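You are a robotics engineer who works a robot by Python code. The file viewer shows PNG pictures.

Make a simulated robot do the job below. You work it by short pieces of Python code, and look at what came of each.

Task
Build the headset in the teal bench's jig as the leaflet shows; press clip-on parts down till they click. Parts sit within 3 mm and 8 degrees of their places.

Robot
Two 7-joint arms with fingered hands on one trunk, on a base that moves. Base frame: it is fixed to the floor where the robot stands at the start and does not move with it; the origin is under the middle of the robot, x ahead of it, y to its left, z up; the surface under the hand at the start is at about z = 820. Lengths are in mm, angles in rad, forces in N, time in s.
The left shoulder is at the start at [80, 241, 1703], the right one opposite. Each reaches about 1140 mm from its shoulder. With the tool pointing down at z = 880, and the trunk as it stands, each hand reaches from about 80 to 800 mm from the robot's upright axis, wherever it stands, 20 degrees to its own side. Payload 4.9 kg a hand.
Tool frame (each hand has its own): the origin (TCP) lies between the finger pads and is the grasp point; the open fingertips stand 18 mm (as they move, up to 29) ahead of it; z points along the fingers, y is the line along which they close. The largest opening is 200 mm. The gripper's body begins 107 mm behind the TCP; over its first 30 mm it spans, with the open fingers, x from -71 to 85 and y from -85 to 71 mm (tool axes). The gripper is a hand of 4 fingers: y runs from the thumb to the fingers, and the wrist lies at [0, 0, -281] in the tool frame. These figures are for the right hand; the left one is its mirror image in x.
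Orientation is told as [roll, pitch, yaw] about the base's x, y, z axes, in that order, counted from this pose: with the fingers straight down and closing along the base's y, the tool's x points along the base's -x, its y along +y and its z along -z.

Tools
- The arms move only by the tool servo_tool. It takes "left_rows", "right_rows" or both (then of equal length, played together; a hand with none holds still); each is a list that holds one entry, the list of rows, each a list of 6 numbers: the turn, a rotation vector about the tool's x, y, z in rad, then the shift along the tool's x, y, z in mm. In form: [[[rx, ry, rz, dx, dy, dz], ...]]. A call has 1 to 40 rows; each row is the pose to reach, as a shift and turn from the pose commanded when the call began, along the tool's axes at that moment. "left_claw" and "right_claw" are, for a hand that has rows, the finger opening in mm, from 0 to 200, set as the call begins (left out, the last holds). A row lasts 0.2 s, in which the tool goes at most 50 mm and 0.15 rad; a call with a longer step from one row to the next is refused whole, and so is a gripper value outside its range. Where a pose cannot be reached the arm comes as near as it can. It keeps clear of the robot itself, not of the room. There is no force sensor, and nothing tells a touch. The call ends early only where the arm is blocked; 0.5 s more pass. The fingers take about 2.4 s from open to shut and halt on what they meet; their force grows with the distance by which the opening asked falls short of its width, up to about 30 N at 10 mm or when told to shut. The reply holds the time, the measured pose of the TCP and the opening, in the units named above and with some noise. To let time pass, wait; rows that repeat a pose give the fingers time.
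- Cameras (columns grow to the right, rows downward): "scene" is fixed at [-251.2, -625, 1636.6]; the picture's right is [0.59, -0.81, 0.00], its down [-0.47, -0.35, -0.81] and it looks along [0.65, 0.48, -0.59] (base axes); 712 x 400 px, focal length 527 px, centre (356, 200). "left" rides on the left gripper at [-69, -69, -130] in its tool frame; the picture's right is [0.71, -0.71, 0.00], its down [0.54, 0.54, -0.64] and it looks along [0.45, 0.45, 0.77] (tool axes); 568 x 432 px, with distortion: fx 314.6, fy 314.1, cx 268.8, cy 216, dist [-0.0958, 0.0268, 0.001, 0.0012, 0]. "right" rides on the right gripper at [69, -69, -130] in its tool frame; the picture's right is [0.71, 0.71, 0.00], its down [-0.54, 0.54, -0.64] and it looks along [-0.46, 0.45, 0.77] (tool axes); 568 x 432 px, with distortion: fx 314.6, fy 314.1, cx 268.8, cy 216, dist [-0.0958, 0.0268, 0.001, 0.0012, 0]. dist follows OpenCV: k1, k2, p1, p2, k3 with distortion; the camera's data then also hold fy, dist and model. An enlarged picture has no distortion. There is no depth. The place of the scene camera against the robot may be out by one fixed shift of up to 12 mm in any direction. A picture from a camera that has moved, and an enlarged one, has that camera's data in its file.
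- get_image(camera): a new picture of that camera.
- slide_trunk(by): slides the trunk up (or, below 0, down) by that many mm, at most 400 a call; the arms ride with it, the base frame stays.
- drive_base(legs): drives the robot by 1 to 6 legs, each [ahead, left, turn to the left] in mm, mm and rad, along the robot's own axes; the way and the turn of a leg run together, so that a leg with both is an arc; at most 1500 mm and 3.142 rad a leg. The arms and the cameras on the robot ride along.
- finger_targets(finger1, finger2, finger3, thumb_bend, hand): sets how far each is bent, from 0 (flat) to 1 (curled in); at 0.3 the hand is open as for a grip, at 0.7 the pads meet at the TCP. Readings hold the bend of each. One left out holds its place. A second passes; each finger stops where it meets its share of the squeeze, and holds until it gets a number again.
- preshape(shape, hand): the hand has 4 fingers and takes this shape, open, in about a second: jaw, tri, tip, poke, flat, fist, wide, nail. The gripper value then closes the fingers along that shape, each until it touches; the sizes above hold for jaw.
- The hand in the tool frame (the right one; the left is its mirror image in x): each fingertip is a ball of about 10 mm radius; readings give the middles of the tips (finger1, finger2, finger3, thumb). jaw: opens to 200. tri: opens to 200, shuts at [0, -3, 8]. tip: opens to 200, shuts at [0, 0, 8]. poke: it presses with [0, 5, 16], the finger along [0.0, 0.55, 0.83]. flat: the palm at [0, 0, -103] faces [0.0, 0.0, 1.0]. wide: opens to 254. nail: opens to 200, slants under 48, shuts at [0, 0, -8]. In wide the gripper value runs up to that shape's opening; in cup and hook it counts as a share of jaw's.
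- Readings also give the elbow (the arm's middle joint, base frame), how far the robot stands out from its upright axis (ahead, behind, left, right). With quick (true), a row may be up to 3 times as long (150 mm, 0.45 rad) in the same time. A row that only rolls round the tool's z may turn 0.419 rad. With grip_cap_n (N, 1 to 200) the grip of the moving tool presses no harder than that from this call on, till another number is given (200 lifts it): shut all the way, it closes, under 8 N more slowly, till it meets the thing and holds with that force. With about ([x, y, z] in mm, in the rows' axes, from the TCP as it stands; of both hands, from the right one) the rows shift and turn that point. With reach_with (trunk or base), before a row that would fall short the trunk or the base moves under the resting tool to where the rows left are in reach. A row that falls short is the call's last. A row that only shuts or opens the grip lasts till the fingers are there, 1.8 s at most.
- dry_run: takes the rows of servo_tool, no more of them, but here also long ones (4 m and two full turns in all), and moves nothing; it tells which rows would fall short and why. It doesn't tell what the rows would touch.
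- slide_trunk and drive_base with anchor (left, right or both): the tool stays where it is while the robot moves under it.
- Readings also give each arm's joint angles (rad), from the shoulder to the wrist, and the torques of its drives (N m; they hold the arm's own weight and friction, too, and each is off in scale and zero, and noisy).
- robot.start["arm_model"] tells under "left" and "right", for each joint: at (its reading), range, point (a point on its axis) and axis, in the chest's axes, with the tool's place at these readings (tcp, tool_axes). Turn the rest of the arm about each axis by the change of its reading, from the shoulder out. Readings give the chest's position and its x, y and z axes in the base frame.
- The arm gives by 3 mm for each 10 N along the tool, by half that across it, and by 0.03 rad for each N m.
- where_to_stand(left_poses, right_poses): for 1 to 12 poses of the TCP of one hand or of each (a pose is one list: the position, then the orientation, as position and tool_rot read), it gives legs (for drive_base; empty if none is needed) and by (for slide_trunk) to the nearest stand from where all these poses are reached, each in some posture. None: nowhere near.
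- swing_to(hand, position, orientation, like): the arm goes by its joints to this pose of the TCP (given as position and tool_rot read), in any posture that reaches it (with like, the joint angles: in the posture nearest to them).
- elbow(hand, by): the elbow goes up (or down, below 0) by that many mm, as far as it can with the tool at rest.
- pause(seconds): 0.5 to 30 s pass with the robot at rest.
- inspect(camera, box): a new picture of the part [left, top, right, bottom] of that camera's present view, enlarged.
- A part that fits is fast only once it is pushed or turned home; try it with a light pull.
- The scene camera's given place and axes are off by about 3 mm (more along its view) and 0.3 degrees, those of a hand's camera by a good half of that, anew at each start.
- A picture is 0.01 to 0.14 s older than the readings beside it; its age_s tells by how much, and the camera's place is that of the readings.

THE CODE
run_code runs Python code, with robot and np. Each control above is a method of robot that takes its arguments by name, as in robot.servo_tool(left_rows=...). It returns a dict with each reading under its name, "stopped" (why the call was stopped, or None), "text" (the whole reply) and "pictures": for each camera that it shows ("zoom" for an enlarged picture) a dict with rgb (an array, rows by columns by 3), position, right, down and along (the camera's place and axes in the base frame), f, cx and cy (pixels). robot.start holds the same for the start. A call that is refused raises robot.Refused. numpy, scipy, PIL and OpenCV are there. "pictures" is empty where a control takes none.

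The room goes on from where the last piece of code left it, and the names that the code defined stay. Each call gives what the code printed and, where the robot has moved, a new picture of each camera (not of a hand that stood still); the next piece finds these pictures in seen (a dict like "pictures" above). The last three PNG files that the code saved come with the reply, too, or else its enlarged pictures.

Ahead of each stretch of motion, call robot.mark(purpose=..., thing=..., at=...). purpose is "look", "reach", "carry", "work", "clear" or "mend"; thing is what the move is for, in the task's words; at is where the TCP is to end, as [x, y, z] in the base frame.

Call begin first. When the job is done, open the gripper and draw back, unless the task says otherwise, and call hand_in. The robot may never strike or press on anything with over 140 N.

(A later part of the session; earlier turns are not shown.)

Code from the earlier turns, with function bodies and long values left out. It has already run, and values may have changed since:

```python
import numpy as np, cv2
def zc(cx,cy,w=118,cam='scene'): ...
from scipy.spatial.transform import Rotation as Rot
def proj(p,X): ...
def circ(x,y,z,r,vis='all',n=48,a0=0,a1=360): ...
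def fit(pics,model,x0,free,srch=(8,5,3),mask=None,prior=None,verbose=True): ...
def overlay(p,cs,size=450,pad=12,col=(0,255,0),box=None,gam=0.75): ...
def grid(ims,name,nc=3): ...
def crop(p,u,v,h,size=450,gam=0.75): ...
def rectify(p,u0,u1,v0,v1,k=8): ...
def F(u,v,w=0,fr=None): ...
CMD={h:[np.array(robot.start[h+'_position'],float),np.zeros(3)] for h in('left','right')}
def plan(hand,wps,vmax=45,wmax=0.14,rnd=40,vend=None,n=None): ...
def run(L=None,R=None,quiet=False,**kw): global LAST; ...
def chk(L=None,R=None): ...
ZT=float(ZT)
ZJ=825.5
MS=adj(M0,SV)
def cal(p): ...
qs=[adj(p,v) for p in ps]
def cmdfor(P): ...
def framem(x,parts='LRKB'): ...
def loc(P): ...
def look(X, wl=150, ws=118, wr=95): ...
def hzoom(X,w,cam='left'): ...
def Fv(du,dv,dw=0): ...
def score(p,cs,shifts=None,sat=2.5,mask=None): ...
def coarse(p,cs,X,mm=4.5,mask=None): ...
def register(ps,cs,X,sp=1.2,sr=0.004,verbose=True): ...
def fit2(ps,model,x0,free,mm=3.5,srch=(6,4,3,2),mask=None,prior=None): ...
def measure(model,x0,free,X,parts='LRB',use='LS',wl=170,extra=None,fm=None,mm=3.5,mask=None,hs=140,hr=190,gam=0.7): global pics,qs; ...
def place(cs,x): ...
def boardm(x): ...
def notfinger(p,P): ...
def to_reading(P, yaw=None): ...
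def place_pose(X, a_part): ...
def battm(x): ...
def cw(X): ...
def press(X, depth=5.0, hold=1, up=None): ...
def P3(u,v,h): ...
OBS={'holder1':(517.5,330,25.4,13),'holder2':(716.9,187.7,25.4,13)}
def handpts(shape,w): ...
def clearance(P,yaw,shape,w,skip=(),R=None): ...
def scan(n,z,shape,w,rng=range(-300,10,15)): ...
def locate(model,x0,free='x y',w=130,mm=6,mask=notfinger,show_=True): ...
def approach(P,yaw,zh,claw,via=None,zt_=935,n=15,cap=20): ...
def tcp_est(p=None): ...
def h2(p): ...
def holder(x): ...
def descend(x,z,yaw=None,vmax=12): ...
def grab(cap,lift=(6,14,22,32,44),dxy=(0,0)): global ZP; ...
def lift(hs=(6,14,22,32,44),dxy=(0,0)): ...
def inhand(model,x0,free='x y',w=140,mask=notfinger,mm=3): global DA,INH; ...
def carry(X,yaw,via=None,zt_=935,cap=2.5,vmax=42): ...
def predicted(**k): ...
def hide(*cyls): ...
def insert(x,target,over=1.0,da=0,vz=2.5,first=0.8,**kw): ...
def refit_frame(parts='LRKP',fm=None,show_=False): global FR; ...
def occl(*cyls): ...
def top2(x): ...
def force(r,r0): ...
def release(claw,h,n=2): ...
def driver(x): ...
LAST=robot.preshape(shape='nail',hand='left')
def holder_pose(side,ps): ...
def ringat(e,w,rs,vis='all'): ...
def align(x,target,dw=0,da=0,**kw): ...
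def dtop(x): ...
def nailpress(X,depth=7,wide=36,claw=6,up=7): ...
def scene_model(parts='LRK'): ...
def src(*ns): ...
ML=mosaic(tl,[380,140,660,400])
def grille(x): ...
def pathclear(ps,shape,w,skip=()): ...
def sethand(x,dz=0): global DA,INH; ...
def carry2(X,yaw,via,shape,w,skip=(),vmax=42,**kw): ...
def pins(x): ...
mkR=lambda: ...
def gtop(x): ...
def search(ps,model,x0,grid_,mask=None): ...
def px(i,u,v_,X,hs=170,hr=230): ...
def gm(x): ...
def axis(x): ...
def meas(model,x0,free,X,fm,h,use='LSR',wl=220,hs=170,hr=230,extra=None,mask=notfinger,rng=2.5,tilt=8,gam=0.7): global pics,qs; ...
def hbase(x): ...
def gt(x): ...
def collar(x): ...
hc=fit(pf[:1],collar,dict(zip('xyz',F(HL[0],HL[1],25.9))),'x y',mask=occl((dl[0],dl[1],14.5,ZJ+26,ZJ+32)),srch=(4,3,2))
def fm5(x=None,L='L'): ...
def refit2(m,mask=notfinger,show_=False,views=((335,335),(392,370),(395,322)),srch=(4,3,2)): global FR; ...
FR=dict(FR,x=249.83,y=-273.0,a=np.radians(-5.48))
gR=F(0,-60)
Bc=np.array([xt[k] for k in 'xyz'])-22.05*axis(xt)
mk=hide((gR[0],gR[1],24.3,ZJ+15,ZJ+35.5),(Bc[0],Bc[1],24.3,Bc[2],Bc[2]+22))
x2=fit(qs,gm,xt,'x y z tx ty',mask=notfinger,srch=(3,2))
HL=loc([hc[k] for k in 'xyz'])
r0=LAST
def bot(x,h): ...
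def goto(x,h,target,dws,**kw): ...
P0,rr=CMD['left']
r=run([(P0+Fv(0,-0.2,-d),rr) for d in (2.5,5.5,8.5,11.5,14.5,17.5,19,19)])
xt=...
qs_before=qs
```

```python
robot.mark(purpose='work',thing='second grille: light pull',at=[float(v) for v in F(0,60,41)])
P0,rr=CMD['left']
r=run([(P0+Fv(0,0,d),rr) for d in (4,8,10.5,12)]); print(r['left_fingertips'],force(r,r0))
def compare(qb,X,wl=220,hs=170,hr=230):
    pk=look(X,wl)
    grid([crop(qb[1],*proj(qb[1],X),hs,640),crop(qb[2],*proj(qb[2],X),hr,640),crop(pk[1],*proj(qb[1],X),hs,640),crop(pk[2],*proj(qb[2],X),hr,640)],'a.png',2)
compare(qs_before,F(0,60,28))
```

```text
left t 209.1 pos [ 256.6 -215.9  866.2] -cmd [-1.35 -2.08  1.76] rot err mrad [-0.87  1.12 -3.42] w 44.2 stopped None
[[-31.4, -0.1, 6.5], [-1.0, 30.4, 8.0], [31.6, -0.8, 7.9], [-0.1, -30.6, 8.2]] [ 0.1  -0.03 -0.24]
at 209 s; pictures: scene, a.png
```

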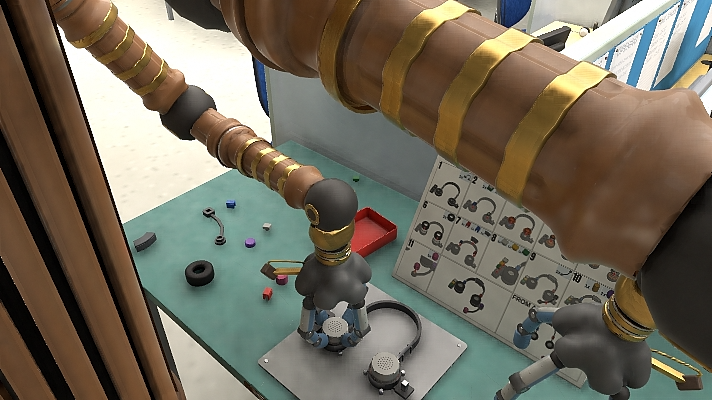

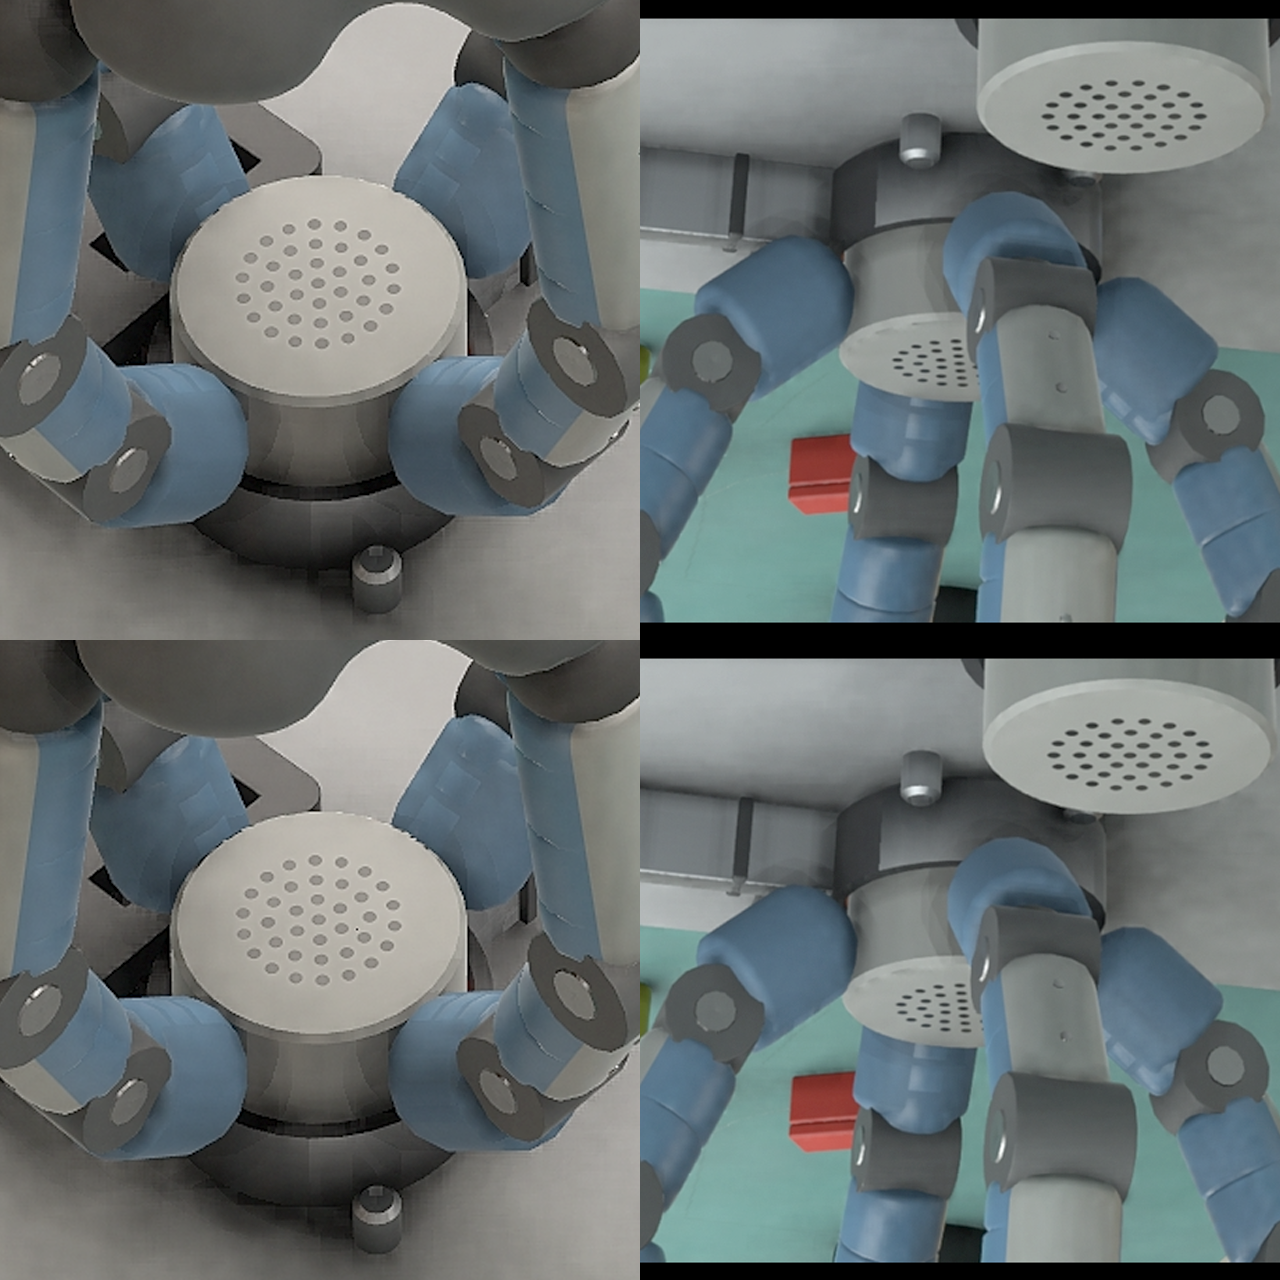

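```python
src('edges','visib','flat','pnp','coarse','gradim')
ims=[];CQ={}
for n in ('cush1','cush2'):
    X=[OBS[n][0],OBS[n][1],ZT+13]; u,v_=proj(cal(seen['scene']),X); q=cal(zc(u,v_,118)); CQ[n]=q; ims.append(crop(q,*proj(q,X),115,700,gam=0.45))
ims.append(cv2.resize(rectify(ML,10,90,95,175,k=8),(700,700)))
grid(ims,'a.png',3)
```

```text
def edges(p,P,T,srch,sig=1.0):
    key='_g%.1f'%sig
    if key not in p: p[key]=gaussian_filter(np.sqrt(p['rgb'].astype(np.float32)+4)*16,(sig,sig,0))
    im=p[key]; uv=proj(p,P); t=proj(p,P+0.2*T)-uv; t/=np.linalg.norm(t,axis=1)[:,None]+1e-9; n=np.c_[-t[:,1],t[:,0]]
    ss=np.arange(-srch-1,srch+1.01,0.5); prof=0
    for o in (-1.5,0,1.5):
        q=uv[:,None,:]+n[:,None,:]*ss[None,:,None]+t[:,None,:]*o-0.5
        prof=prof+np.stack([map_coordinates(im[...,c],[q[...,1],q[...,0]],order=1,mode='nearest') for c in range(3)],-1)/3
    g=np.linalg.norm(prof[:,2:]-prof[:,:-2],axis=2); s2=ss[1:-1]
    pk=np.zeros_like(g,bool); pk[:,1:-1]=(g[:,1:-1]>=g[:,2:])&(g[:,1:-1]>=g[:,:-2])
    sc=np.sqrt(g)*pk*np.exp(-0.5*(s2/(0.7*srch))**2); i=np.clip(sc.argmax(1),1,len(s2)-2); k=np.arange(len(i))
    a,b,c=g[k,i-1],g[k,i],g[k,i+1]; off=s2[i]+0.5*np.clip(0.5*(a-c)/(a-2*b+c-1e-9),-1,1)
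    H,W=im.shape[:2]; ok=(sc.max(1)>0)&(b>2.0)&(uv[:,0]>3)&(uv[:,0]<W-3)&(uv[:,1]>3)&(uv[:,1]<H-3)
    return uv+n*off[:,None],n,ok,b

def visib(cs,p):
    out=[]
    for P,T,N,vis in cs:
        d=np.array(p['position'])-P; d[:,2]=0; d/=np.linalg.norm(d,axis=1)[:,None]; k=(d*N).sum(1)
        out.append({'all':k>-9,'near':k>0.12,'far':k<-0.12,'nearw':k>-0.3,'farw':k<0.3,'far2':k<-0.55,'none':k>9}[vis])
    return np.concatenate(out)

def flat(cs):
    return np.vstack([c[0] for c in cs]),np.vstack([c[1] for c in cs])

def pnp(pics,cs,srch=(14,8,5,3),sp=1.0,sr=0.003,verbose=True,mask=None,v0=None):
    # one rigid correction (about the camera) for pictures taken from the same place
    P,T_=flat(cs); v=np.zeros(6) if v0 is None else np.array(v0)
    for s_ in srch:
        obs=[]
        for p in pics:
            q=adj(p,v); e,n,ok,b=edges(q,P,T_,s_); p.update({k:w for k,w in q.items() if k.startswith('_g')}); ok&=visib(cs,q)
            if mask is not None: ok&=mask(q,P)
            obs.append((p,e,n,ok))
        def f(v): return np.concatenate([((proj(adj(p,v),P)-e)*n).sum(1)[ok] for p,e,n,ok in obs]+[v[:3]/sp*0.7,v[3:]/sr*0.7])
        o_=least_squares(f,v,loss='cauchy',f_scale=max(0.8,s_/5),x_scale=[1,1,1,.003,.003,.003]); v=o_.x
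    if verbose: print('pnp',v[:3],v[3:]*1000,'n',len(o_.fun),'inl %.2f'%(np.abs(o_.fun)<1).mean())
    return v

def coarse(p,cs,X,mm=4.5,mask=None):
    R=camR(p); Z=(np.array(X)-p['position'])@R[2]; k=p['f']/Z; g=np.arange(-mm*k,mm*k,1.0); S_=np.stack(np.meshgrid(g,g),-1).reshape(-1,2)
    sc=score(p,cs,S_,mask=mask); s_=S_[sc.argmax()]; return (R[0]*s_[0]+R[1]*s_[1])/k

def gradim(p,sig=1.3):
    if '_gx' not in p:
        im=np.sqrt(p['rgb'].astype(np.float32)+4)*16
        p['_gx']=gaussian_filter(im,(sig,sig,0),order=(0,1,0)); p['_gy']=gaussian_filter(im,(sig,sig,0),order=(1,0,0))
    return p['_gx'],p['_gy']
at 209 s; pictures: none, as the robot has not moved
```

View /workdir/runs/start0/a.png

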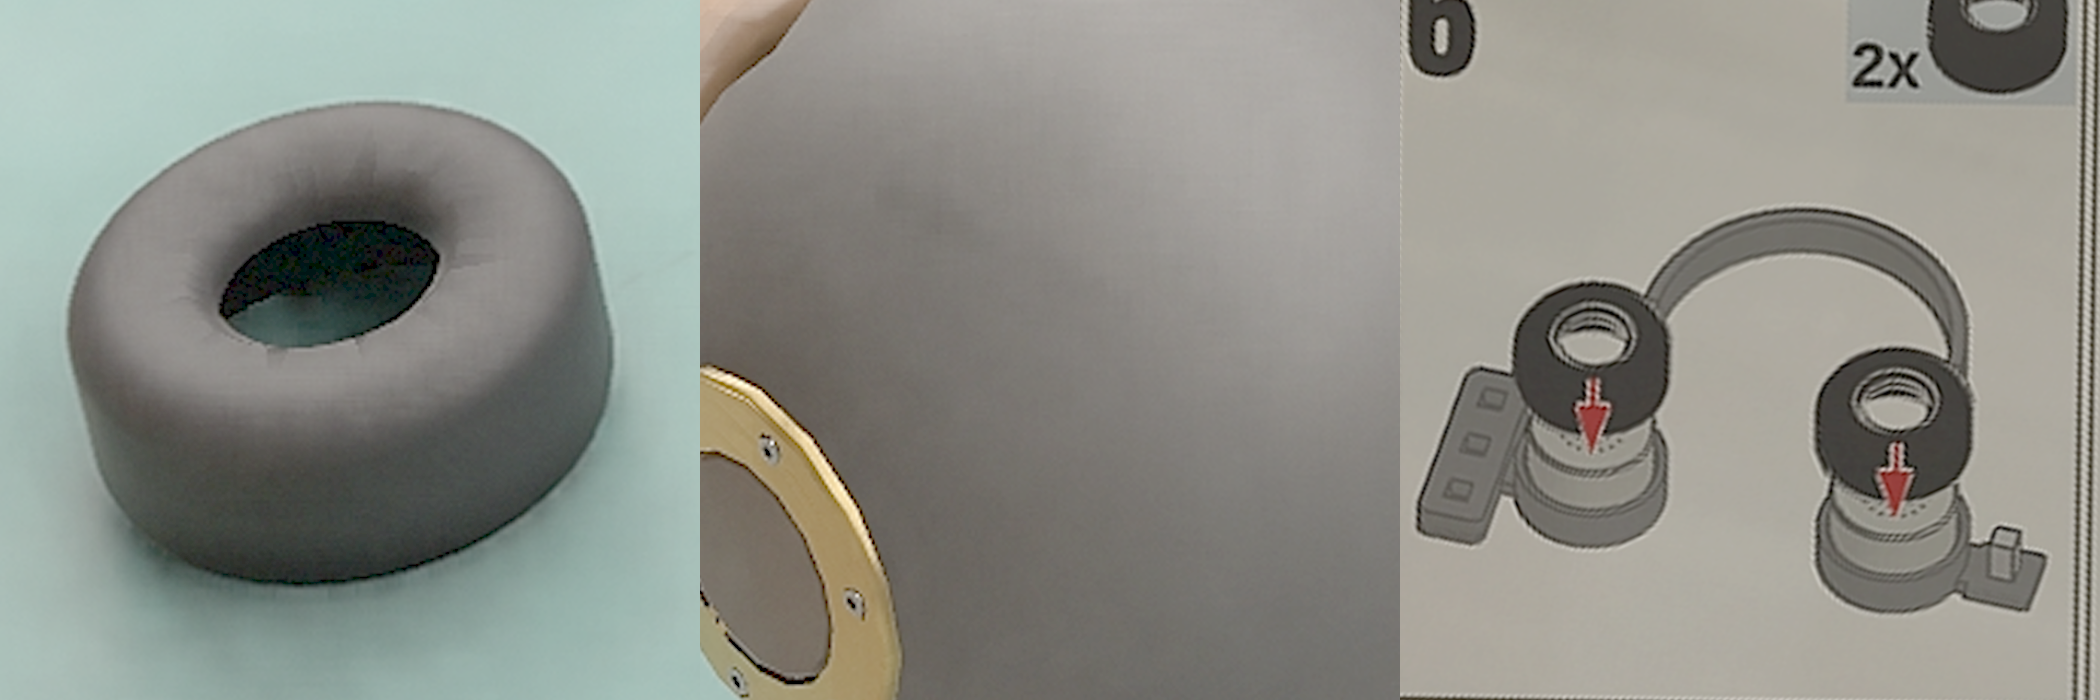

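```python
def visib(cs,p):
    out=[]
    for P,T,N,vis in cs:
        if not isinstance(vis,str): out.append(np.full(len(P),np.linalg.norm(np.array(p['position'])-vis)<40)); continue
        d=np.array(p['position'])-P; d[:,2]=0; d/=np.linalg.norm(d,axis=1)[:,None]; k=(d*N).sum(1)
        out.append({'all':k>-9,'near':k>0.12,'far':k<-0.12,'nearw':k>-0.3,'farw':k<0.3,'far2':k<-0.55,'none':k>9}[vis])
    return np.concatenate(out)
def sil(x,cams,R_,H,f1,f0,top=True,bottom=True,sides=True,n=36):
    # outline of a body of revolution, origin in the middle of its bottom
    Rm=Rot.from_euler('zxy',[0,x.get('tx',0),x.get('ty',0)]).as_matrix(); o_=np.array([x['x'],x['y'],x['z']]); out=[]
    for C in cams:
        c=Rm.T@(np.array(C)-o_); a0=np.arctan2(c[1],c[0]); D_=np.hypot(c[0],c[1]); lim=np.arccos(R_/D_)
        def arc(ph,f,zc_,sgn):
            e=np.c_[np.cos(ph),np.sin(ph),0*ph]; Pc=e*(R_-f)+[0,0,zc_]; d=c-Pc; A=(d*e).sum(1); B_=d[:,2]
            th=np.arctan2(B_,A)-np.arccos(np.clip(f/np.hypot(A,B_),-1,1))
            P=Pc+f*(e*np.cos(th)[:,None]+np.array([0,0,1])*np.sin(th)[:,None]); T=np.gradient(P,axis=0); T/=np.linalg.norm(T,axis=1)[:,None]
            return (o_+P@Rm.T,T@Rm.T,e,np.array(C))
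        if top: out.append(arc(a0+np.linspace(lim+0.03,2*np.pi-lim-0.03,n),f1,H-f1,1))
        if bottom: out.append(arc(a0+np.linspace(-lim+0.05,lim-0.05,n*3//4),f0,f0,-1))
        if sides:
            for s_ in(-1,1):
                e=np.array([np.cos(a0+s_*lim),np.sin(a0+s_*lim),0]); P=e*R_+np.outer(np.linspace(f0+1,H-f1-1,5),[0,0,1])
                out.append((o_+P@Rm.T,np.tile(Rm[:,2],(5,1)),np.tile(e,(5,1)),np.array(C)))
    return out
CS=dict(R=30,H=26,f1=7,f0=2.5,rh=12.5,hh=20)
def cushm(cams,**k):
    return lambda x: sil(x,cams,x['R'],x['H'],x['f1'],x['f0'],**k)+place([circ(0,0,x['hh'],x['rh'],'far')],x)
CU_={};ims=[]
for n,q in (('cush1',CQ['cush1']),('cush2',MS)):
    m=cushm([q['position']]); x0=dict(CS,x=OBS[n][0],y=OBS[n][1],z=ZT)
    x=fit([q],m,x0,'x y R H f1 rh hh',srch=(8,5,3,2),prior=dict(f1=1)); CU_[n]=x; ims.append(overlay(q,m(x),700,pad=20,gam=0.5))
grid(ims,'b.png',2)
```

```text
{'x': 220.56, 'y': 129.04, 'R': 29.75, 'H': 26.24, 'f1': 6.6, 'rh': 12.87, 'hh': 19.17} n 95 inl 0.98
{'x': 585.02, 'y': 68.07, 'R': 29.77, 'H': 26.25, 'f1': 6.53, 'rh': 12.74, 'hh': 19.34} n 96 inl 1.00
at 209 s; pictures: b.png
```

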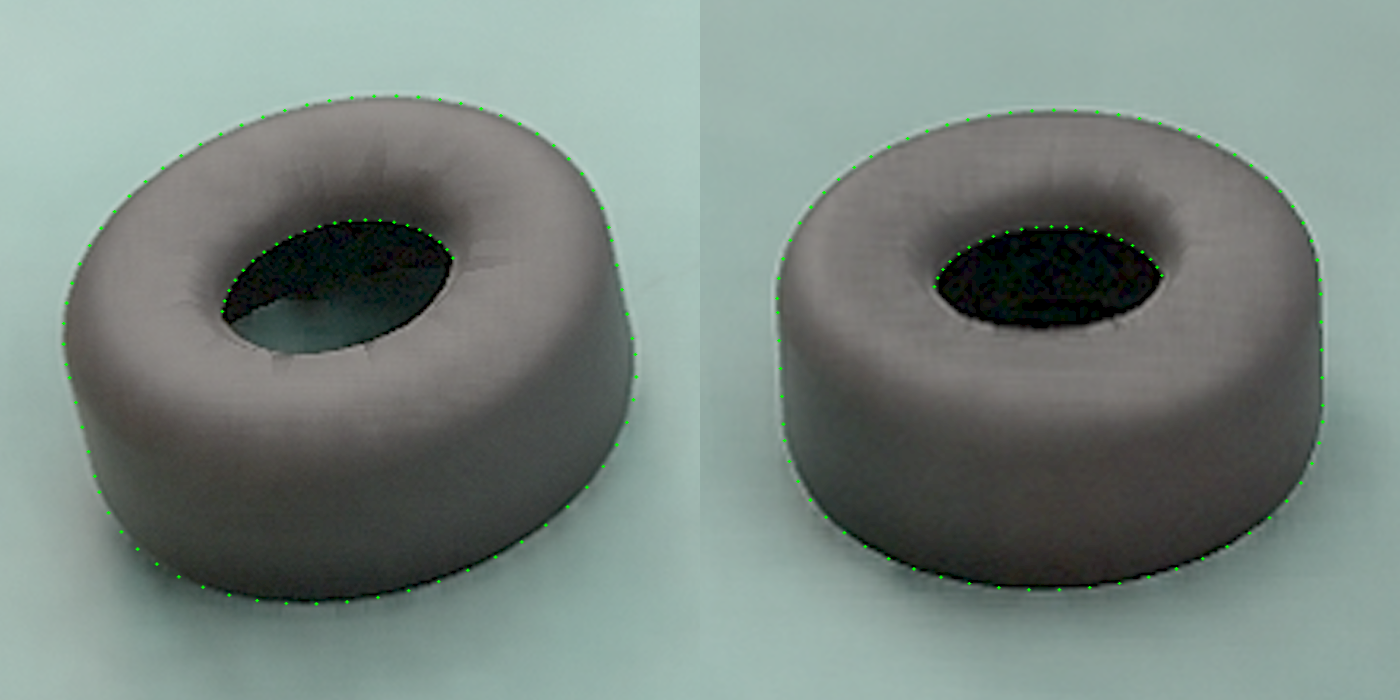

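```python
CS=dict(R=29.77,H=26.25,f1=6.55,f0=2.5,rh=12.8,hh=19.25)
P0,rr=CMD['left']
robot.mark(purpose='clear',thing='second grille',at=[float(v) for v in F(0,60,80)])
r=run([(P0+Fv(0,0,-1.8),rr)])
P0,rr=CMD['left']
g=CU_['cush2']; Y=np.radians(-208)
r=run([(P0,rr),(P0,rr),(P0+[0,0,1.5],rr),(P0+[0,0,6],rr),(P0+[0,0,18],rr),(P0+[0,0,34],rr)],left_claw=78,grip_cap_n=20)
robot.mark(purpose='reach',thing='first cushion',at=[g['x'],g['y'],843])
T=cmdfor([g['x']+1.5,g['y'],874]); P0,rr=CMD['left']
ps=plan('left',[(P0+[25,35,25],rr),(np.r_[T[:2]-[30,25],925],(0,0,Y)),(np.r_[T[:2],897],(0,0,Y)),(T,(0,0,Y))],rnd=50)
print(len(ps),min(pathclear(ps,'jaw',78,('cush2',))),chk(ps)[:25])
r=run(ps); print(r['left_fingertips'])
def camL(): return hzoom(tcp_est(),300)['position']
xg=locate(cushm([camL()]),dict(g,**CS),'x y',w=200); print(tcp_est())
def fm6(x=None):
    x=x or FR
    return framem(x,'KPB')+[c for v in(-60,60) for c in (circ(*F(0,v,37,x),23.25),circ(*F(0,v,35.7,x),24.35,'nearw'),circ(*F(0,v,17.9,x),28.93,'nearw'))]
pf=refit2(fm6,None,True)
for q,v in((pf[0],60),(pf[1],-60)):
    xq=fit([q],gt,dict(tx=0,ty=0,**dict(zip('xyz',F(0,v,37)))),'x y',srch=(4,3,2)); print(loc([xq[k] for k in 'xyz']))
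```

```text
left t 209.6 pos [ 256.4 -213.5  864.2] -cmd [-1.55  0.32  1.56] rot err mrad [-0.87  1.12 -3.42] w 43.9 stopped None
left t 212.3 pos [ 256.4 -213.7  897.7] -cmd [-1.55  0.12  1.06] rot err mrad [-0.87  1.12 -3.42] w 77.9 stopped None
13 (35.0, 'tray1_0.6') every row is in reach
lef
left t 215.3 pos [587.5  66.4 873.8] -cmd [-0.82 -2.27  0.8 ] rot err mrad [1.41 2.65 2.1 ] w 77.9 stopped None
[[-49.6, 0.1, 7.6], [0.3, 48.4, 7.9], [48.4, -0.1, 7.9], [0.2, -48.7, 7.7]]
{'x': 586.98, 'y': 67.98} n 97 inl 0.92
[587.21  67.85 873.91]
{'x': 249.37, 'y': -272.56, 'a': np.float64(-5.53)} n 484 inl 0.83
{'x': 255.09, 'y': -212.83} n 74 inl 0.97
[-0.07 60.   37.  ]
{'x': 243.67, 'y': -332.18} n 74 inl 0.93
[  0.07 -59.89  37.  ]
at 215 s; pictures: scene, left, a.png, b.png
```

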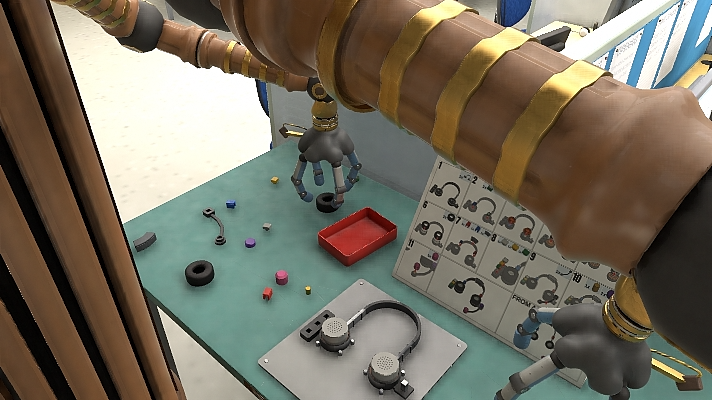

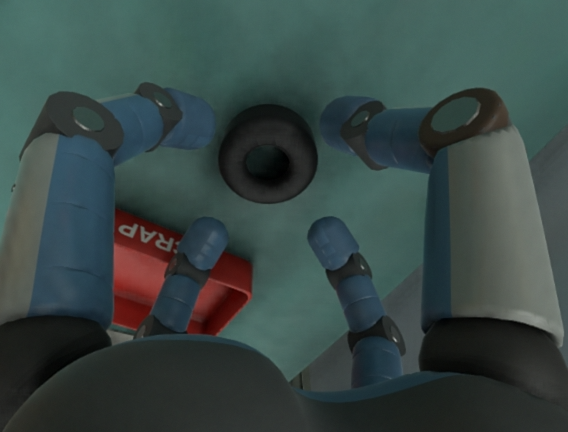

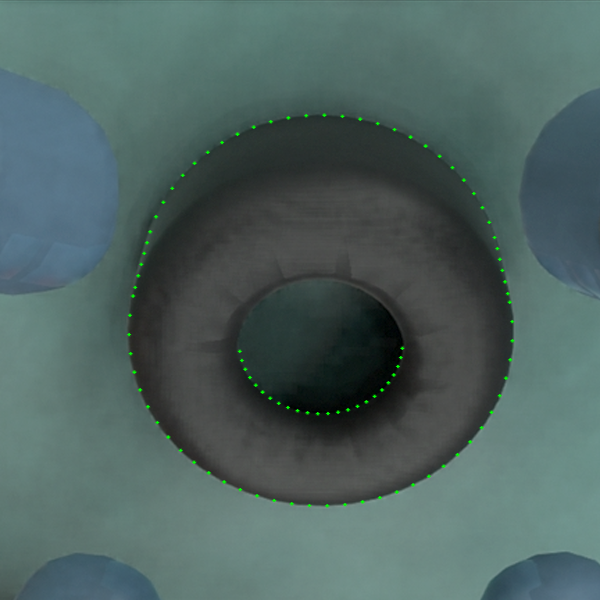

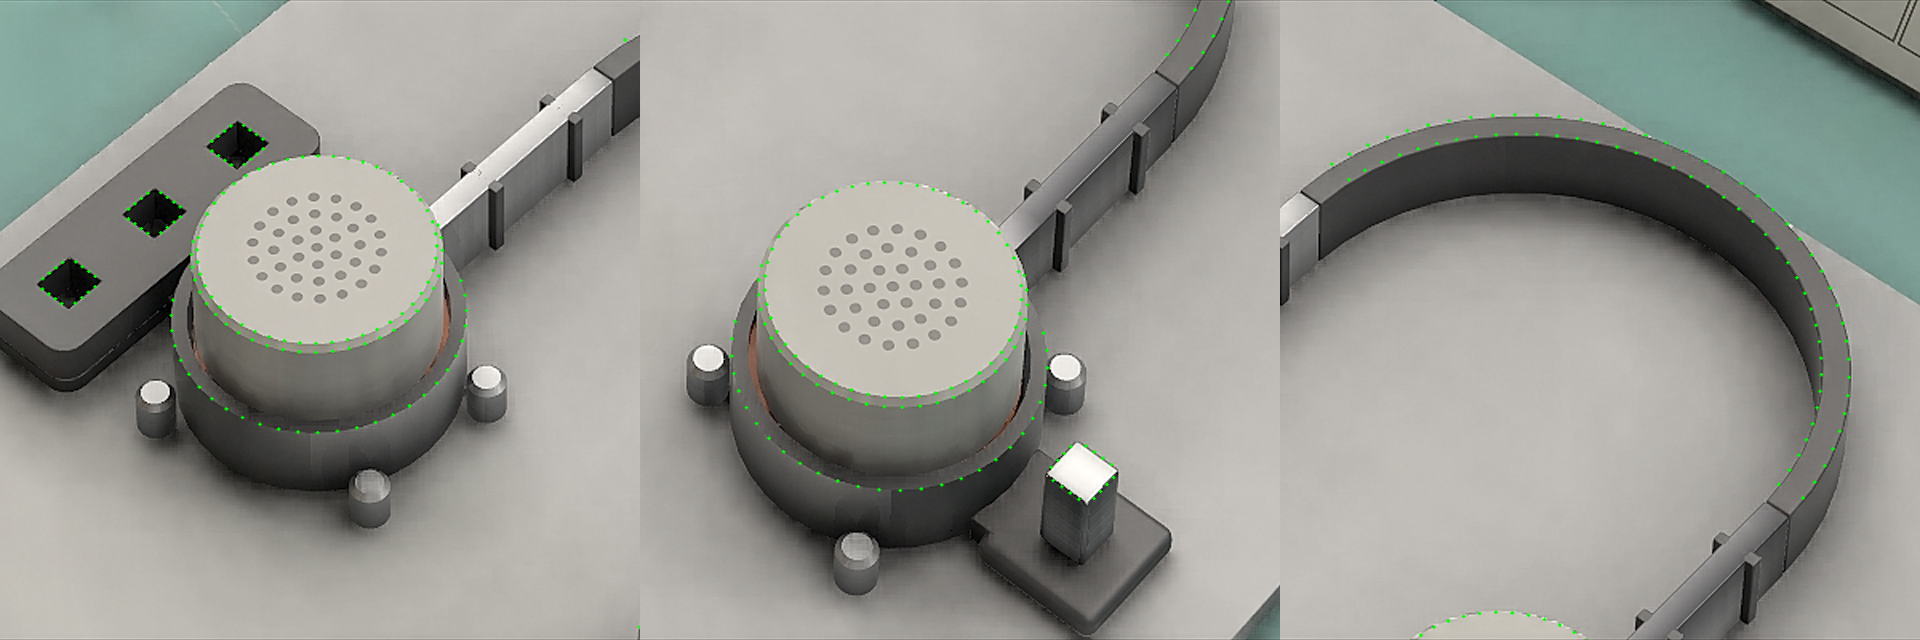

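```python
r=descend(xg,843.8)
grab(10); OBS.pop('cush2')
x1=locate(cushm([camL()]),dict(xg,x=tcp_est()[0],y=tcp_est()[1]),'x y',w=200,show_=False)
sethand(x1,0.3)
X=F(0,-60,40.5); robot.mark(purpose='carry',thing='first cushion',at=[float(v) for v in X+[0,0,2]])
P0,rr=CMD['left']
r=carry2(X,np.radians(-208),[(P0+[-8,-6,85],rr),((380,-170,940),rr)],'jaw',55)
def cams():
    return [camL(),cal(seen['scene'])['position'],hzoom(F(0,0,20),300,'right')['position']]
CM=cams(); cm=cushm(CM)
xt=meas(cm,predicted(**CS),'x y z tx ty',F(0,-60,42),fm6(),0,extra=[F(0,50,25),F(110,20,18)],tilt=2,use='LSR',wl=240,hs=190,hr=260,gam=0.55)
```

```text
left t 216.7 pos [587.6  68.1 844.3] -cmd [-0.48 -0.7   1.41] rot err mrad [1.4  2.65 3.1 ] w 77.9 stopped None
left t 218.2 pos [587.5  68.  844.3] -cmd [-0.58 -0.8   1.41] rot err mrad [1.41 2.65 2.1 ] w 54.5 stopped None
[[-37.0, -0.1, 7.9], [0.2, 37.2, 8.6], [37.9, 0.0, 8.3], [-0.5, -35.0, 7.4]] [-1.14, 19.12, 8.16, 4.55, -0.27, -0.1, 0.14]
{'x': 586.89, 'y': 66.97} n 65 inl 0.91
in hand [ 0.68  0.92 24.2 ] 208.0
20 rows, least clearance (35.0, 'tray1_0.6')
left t 222.7 pos [ 247.6 -331.2  891.1] -cmd [0.48 0.15 1.7 ] rot err mrad [1.41 2.65 2.1 ] w 54.4 stopped None
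[[-37.0, -0.1, 7.9], [0.2, 37.2, 8.6], [37.5, 0.2, 6.9], [-0.5, -35.0, 7.4]] [-0.79, 20.07, 7.23, 5.89, -0.37, 0.02, 0.1]
pnp [-2.25  0.34 -1.02] [ 1.03 -3.14 -0.42] n 106 inl 0.85
pnp [ 0.37  1.5  -2.16] [ 2.72  3.15 -2.79] n 157 inl 0.75
{'x': 244.91, 'y': -332.07, 'z': 865.27, 'tx': np.float64(0.1), 'ty': np.float64(-0.22)} n 171 inl 0.77
top [  1.29 -59.66  39.77] bottom [  1.29 -59.66  39.77] turn 5.53
at 223 s; pictures: scene, left, a.png
```

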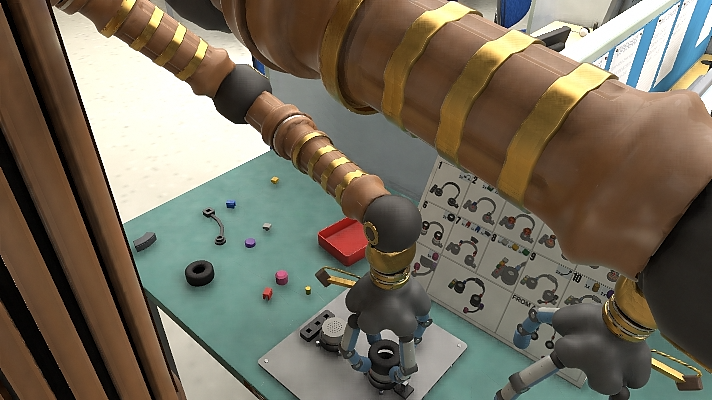

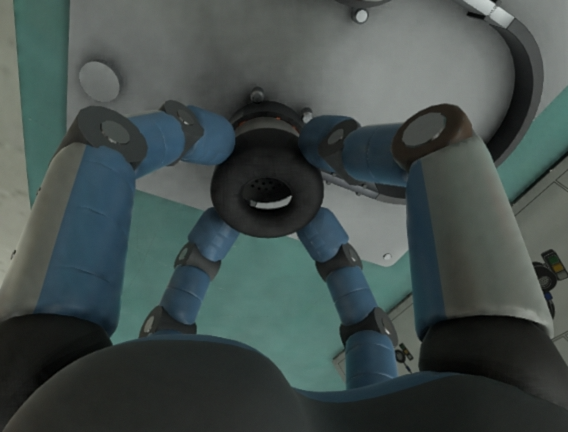

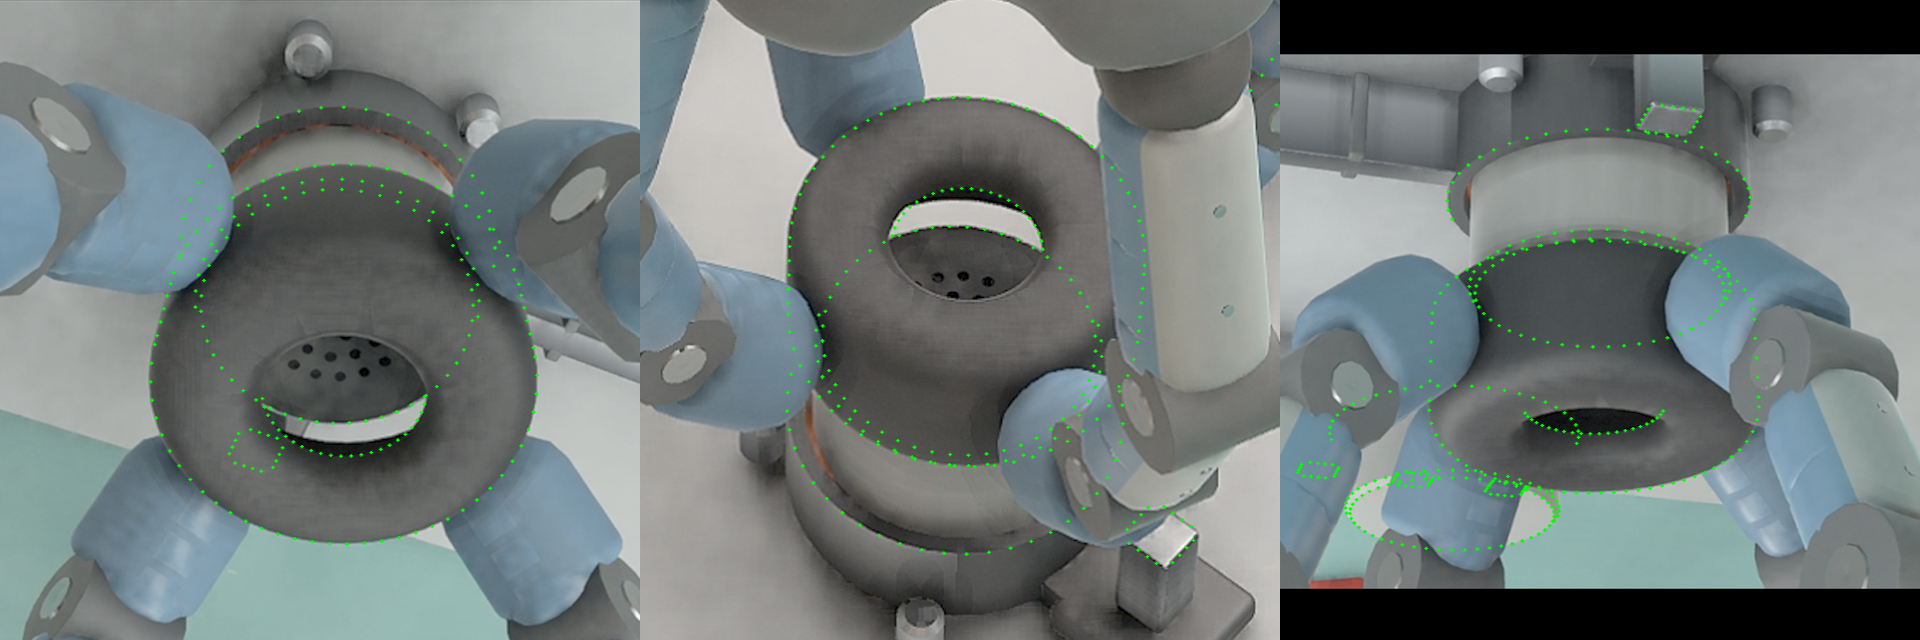

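```python
r0=LAST
xt=goto(xt,0,(0.05,-59.8),[-0.2,-0.8,-2.5,-5,-7.5])
xt=meas(cm,xt,'x y z tx ty',F(0,-60,38),fm6(),0,extra=[F(0,50,25),F(110,20,18)],tilt=4,use='LSR',wl=240,hs=190,hr=260,gam=0.55)
```

```text
shift [-1.24 -0.14]
left t 223.9 pos [ 245.1 -331.5  882.1] -cmd [-0.77 -0.13  0.2 ] rot err mrad [1.4  2.65 3.1 ] w 54.3 stopped None
[[-37.0, -0.1, 7.9], [0.2, 37.2, 8.6], [37.5, 0.2, 6.9], [-0.5, -35.0, 7.4]] force [ 0.35 -0.06 -0.34]
pnp [-1.32  8.21 -7.31] [-31.73 -18.8  -11.28] n 95 inl 0.68
pnp [ 0.99  1.36 -1.65] [ 1.97  4.04 -2.02] n 128 inl 0.78
{'x': 243.4, 'y': -331.74, 'z': 857.32, 'tx': np.float64(-0.26), 'ty': np.float64(-0.5)} n 133 inl 0.89
top [ -0.24 -59.48  31.82] bottom [ -0.24 -59.48  31.82] turn 5.53
at 224 s; pictures: scene, left, a.png
```

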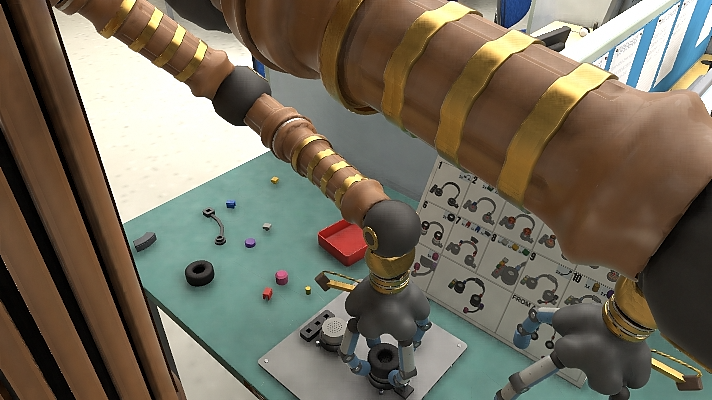

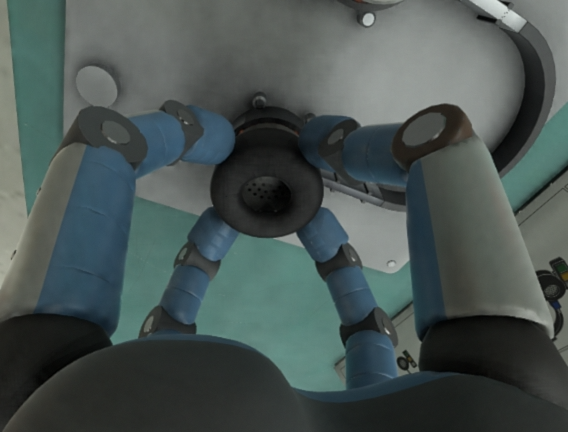

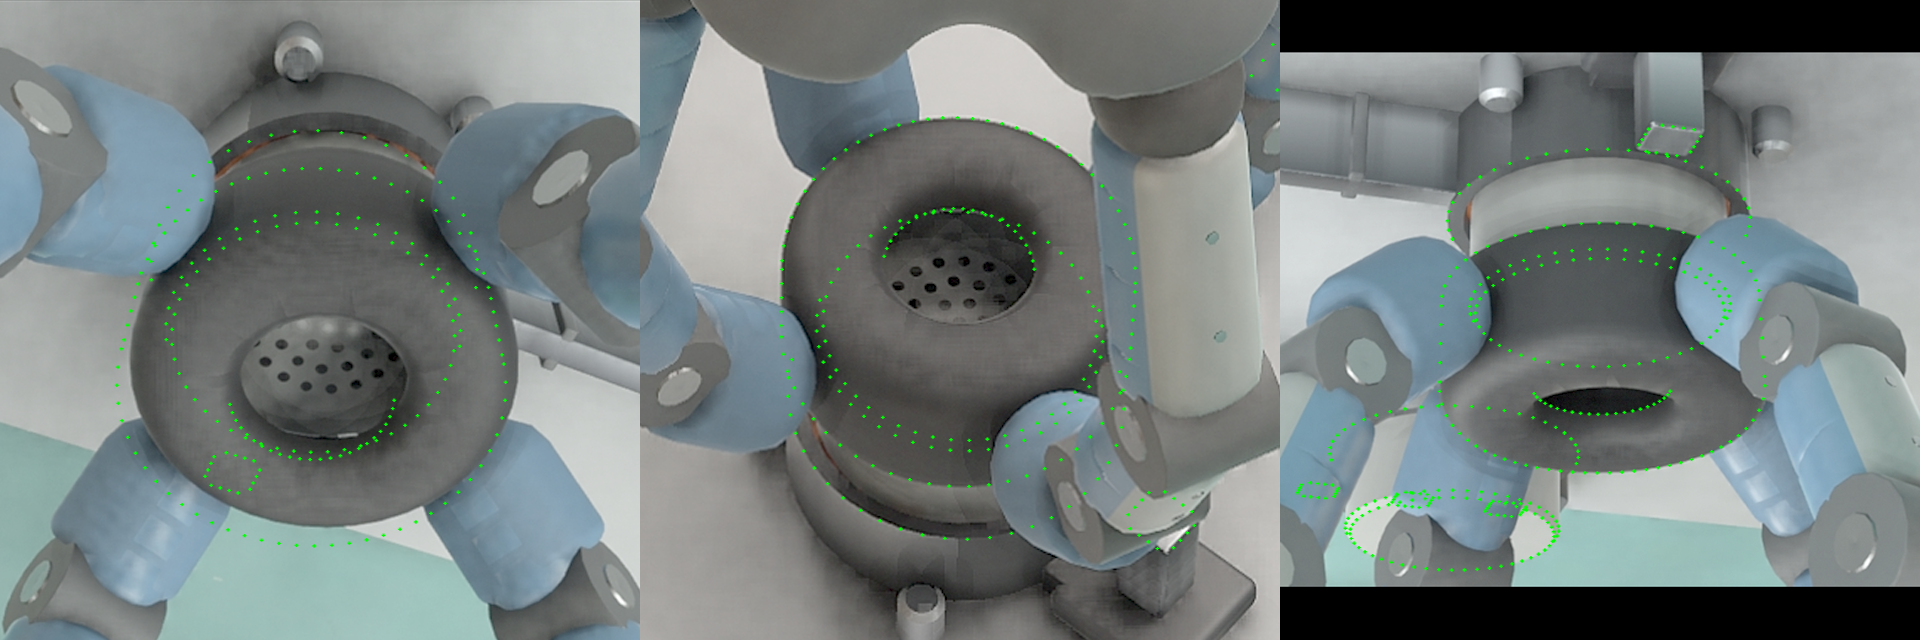

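```python
robot.mark(purpose='work',thing='first cushion: press it home',at=[float(v) for v in F(0,-60,41)])
P0,rr=CMD['left']
r=run([(P0+Fv(0,0,-d),rr) for d in (3,7,11,14,17,20,23,24,24)]); print(r['left_fingertips'],force(r,r0))
xt=meas(cm,dict(xt,**dict(zip('xyz',F(0,-60,18)))),'x y z',F(0,-60,30),fm6(),0,extra=[F(0,50,25),F(110,20,18)],use='SR',wl=240,hs=190,hr=260,gam=0.55,rng=1.5)
qs_before=qs
```

```text
left t 225.8 pos [ 245.  -332.4  867.2] -cmd [-0.87 -1.03  9.3 ] rot err mrad [0.57 5.35 3.1 ] w 55.1 stopped None
[[-37.0, -0.1, 7.9], [0.2, 37.2, 8.6], [36.9, -1.1, 6.7], [-0.5, -35.0, 7.4]] [-0.44  2.32 15.91]
pnp [-0.54 -0.74  0.47] [-21.1   -0.17 -25.65] n 73 inl 0.48
pnp [ 2.15  2.57 -2.41] [2.5  3.26 0.64] n 150 inl 0.75
{'x': 243.22, 'y': -332.1, 'z': 843.16} n 105 inl 0.81
top [ -0.38 -59.85  17.66] bottom [ -0.38 -59.85  17.66] turn 5.53
at 226 s; pictures: scene, left, a.png
```

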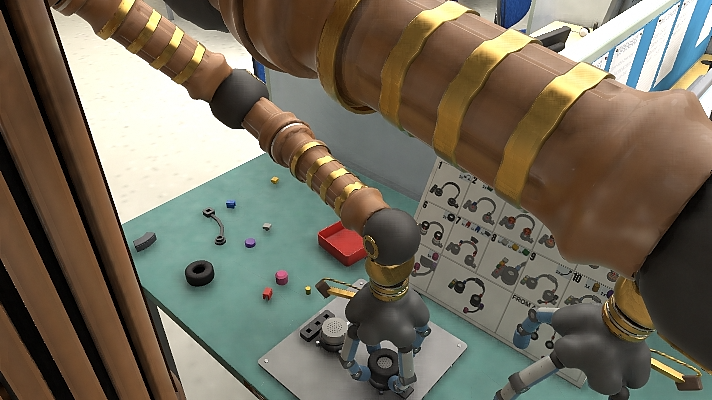

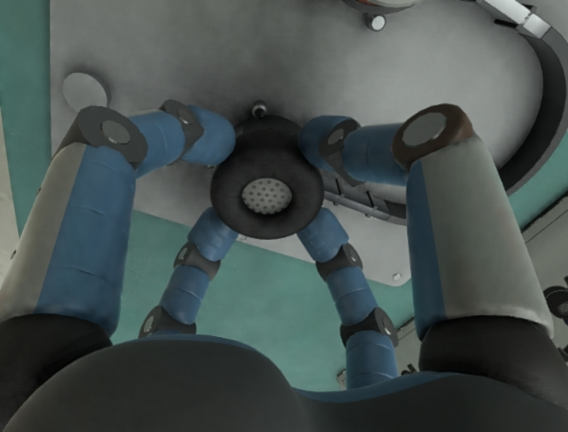

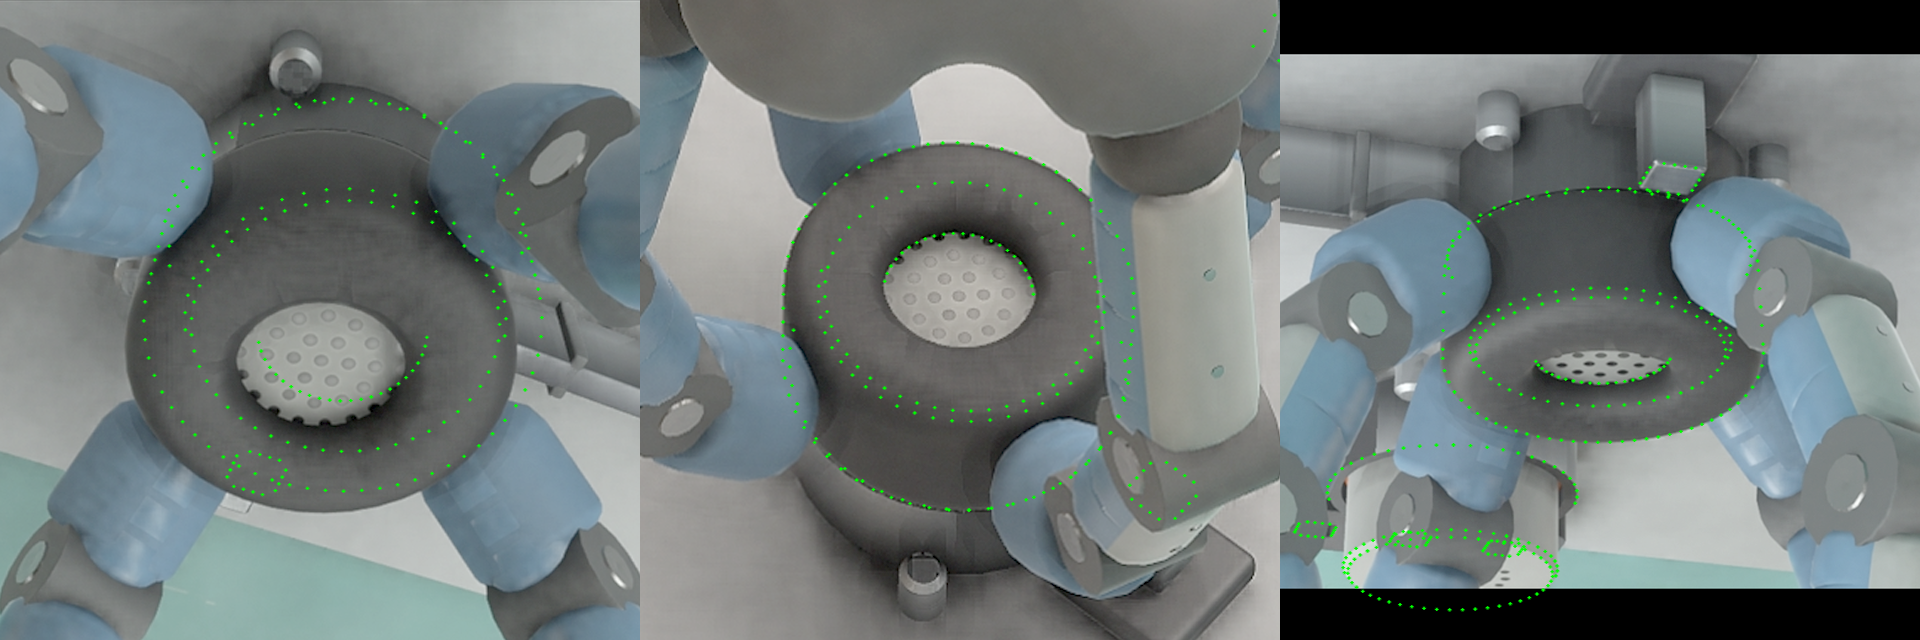

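```python
robot.mark(purpose='work',thing='first cushion: light pull',at=[float(v) for v in F(0,-60,44)])
P0,rr=CMD['left']
r=run([(P0+Fv(0,0,d),rr) for d in (4,8,10.5,11.5)]); print(r['left_fingertips'],force(r,r0))
compare(qs_before,F(0,-60,30),hs=190,hr=260)
```

```text
left t 226.9 pos [ 246.6 -332.2  871.7] -cmd [ 0.73 -0.83  2.3 ] rot err mrad [-0.36  3.59  3.1 ] w 54.5 stopped None
[[-37.0, -0.1, 7.9], [0.2, 37.2, 8.6], [36.9, -1.1, 6.7], [0.1, -36.7, 8.0]] [ 0.41 -0.62 -1.06]
at 227 s; pictures: scene, left, a.png
```

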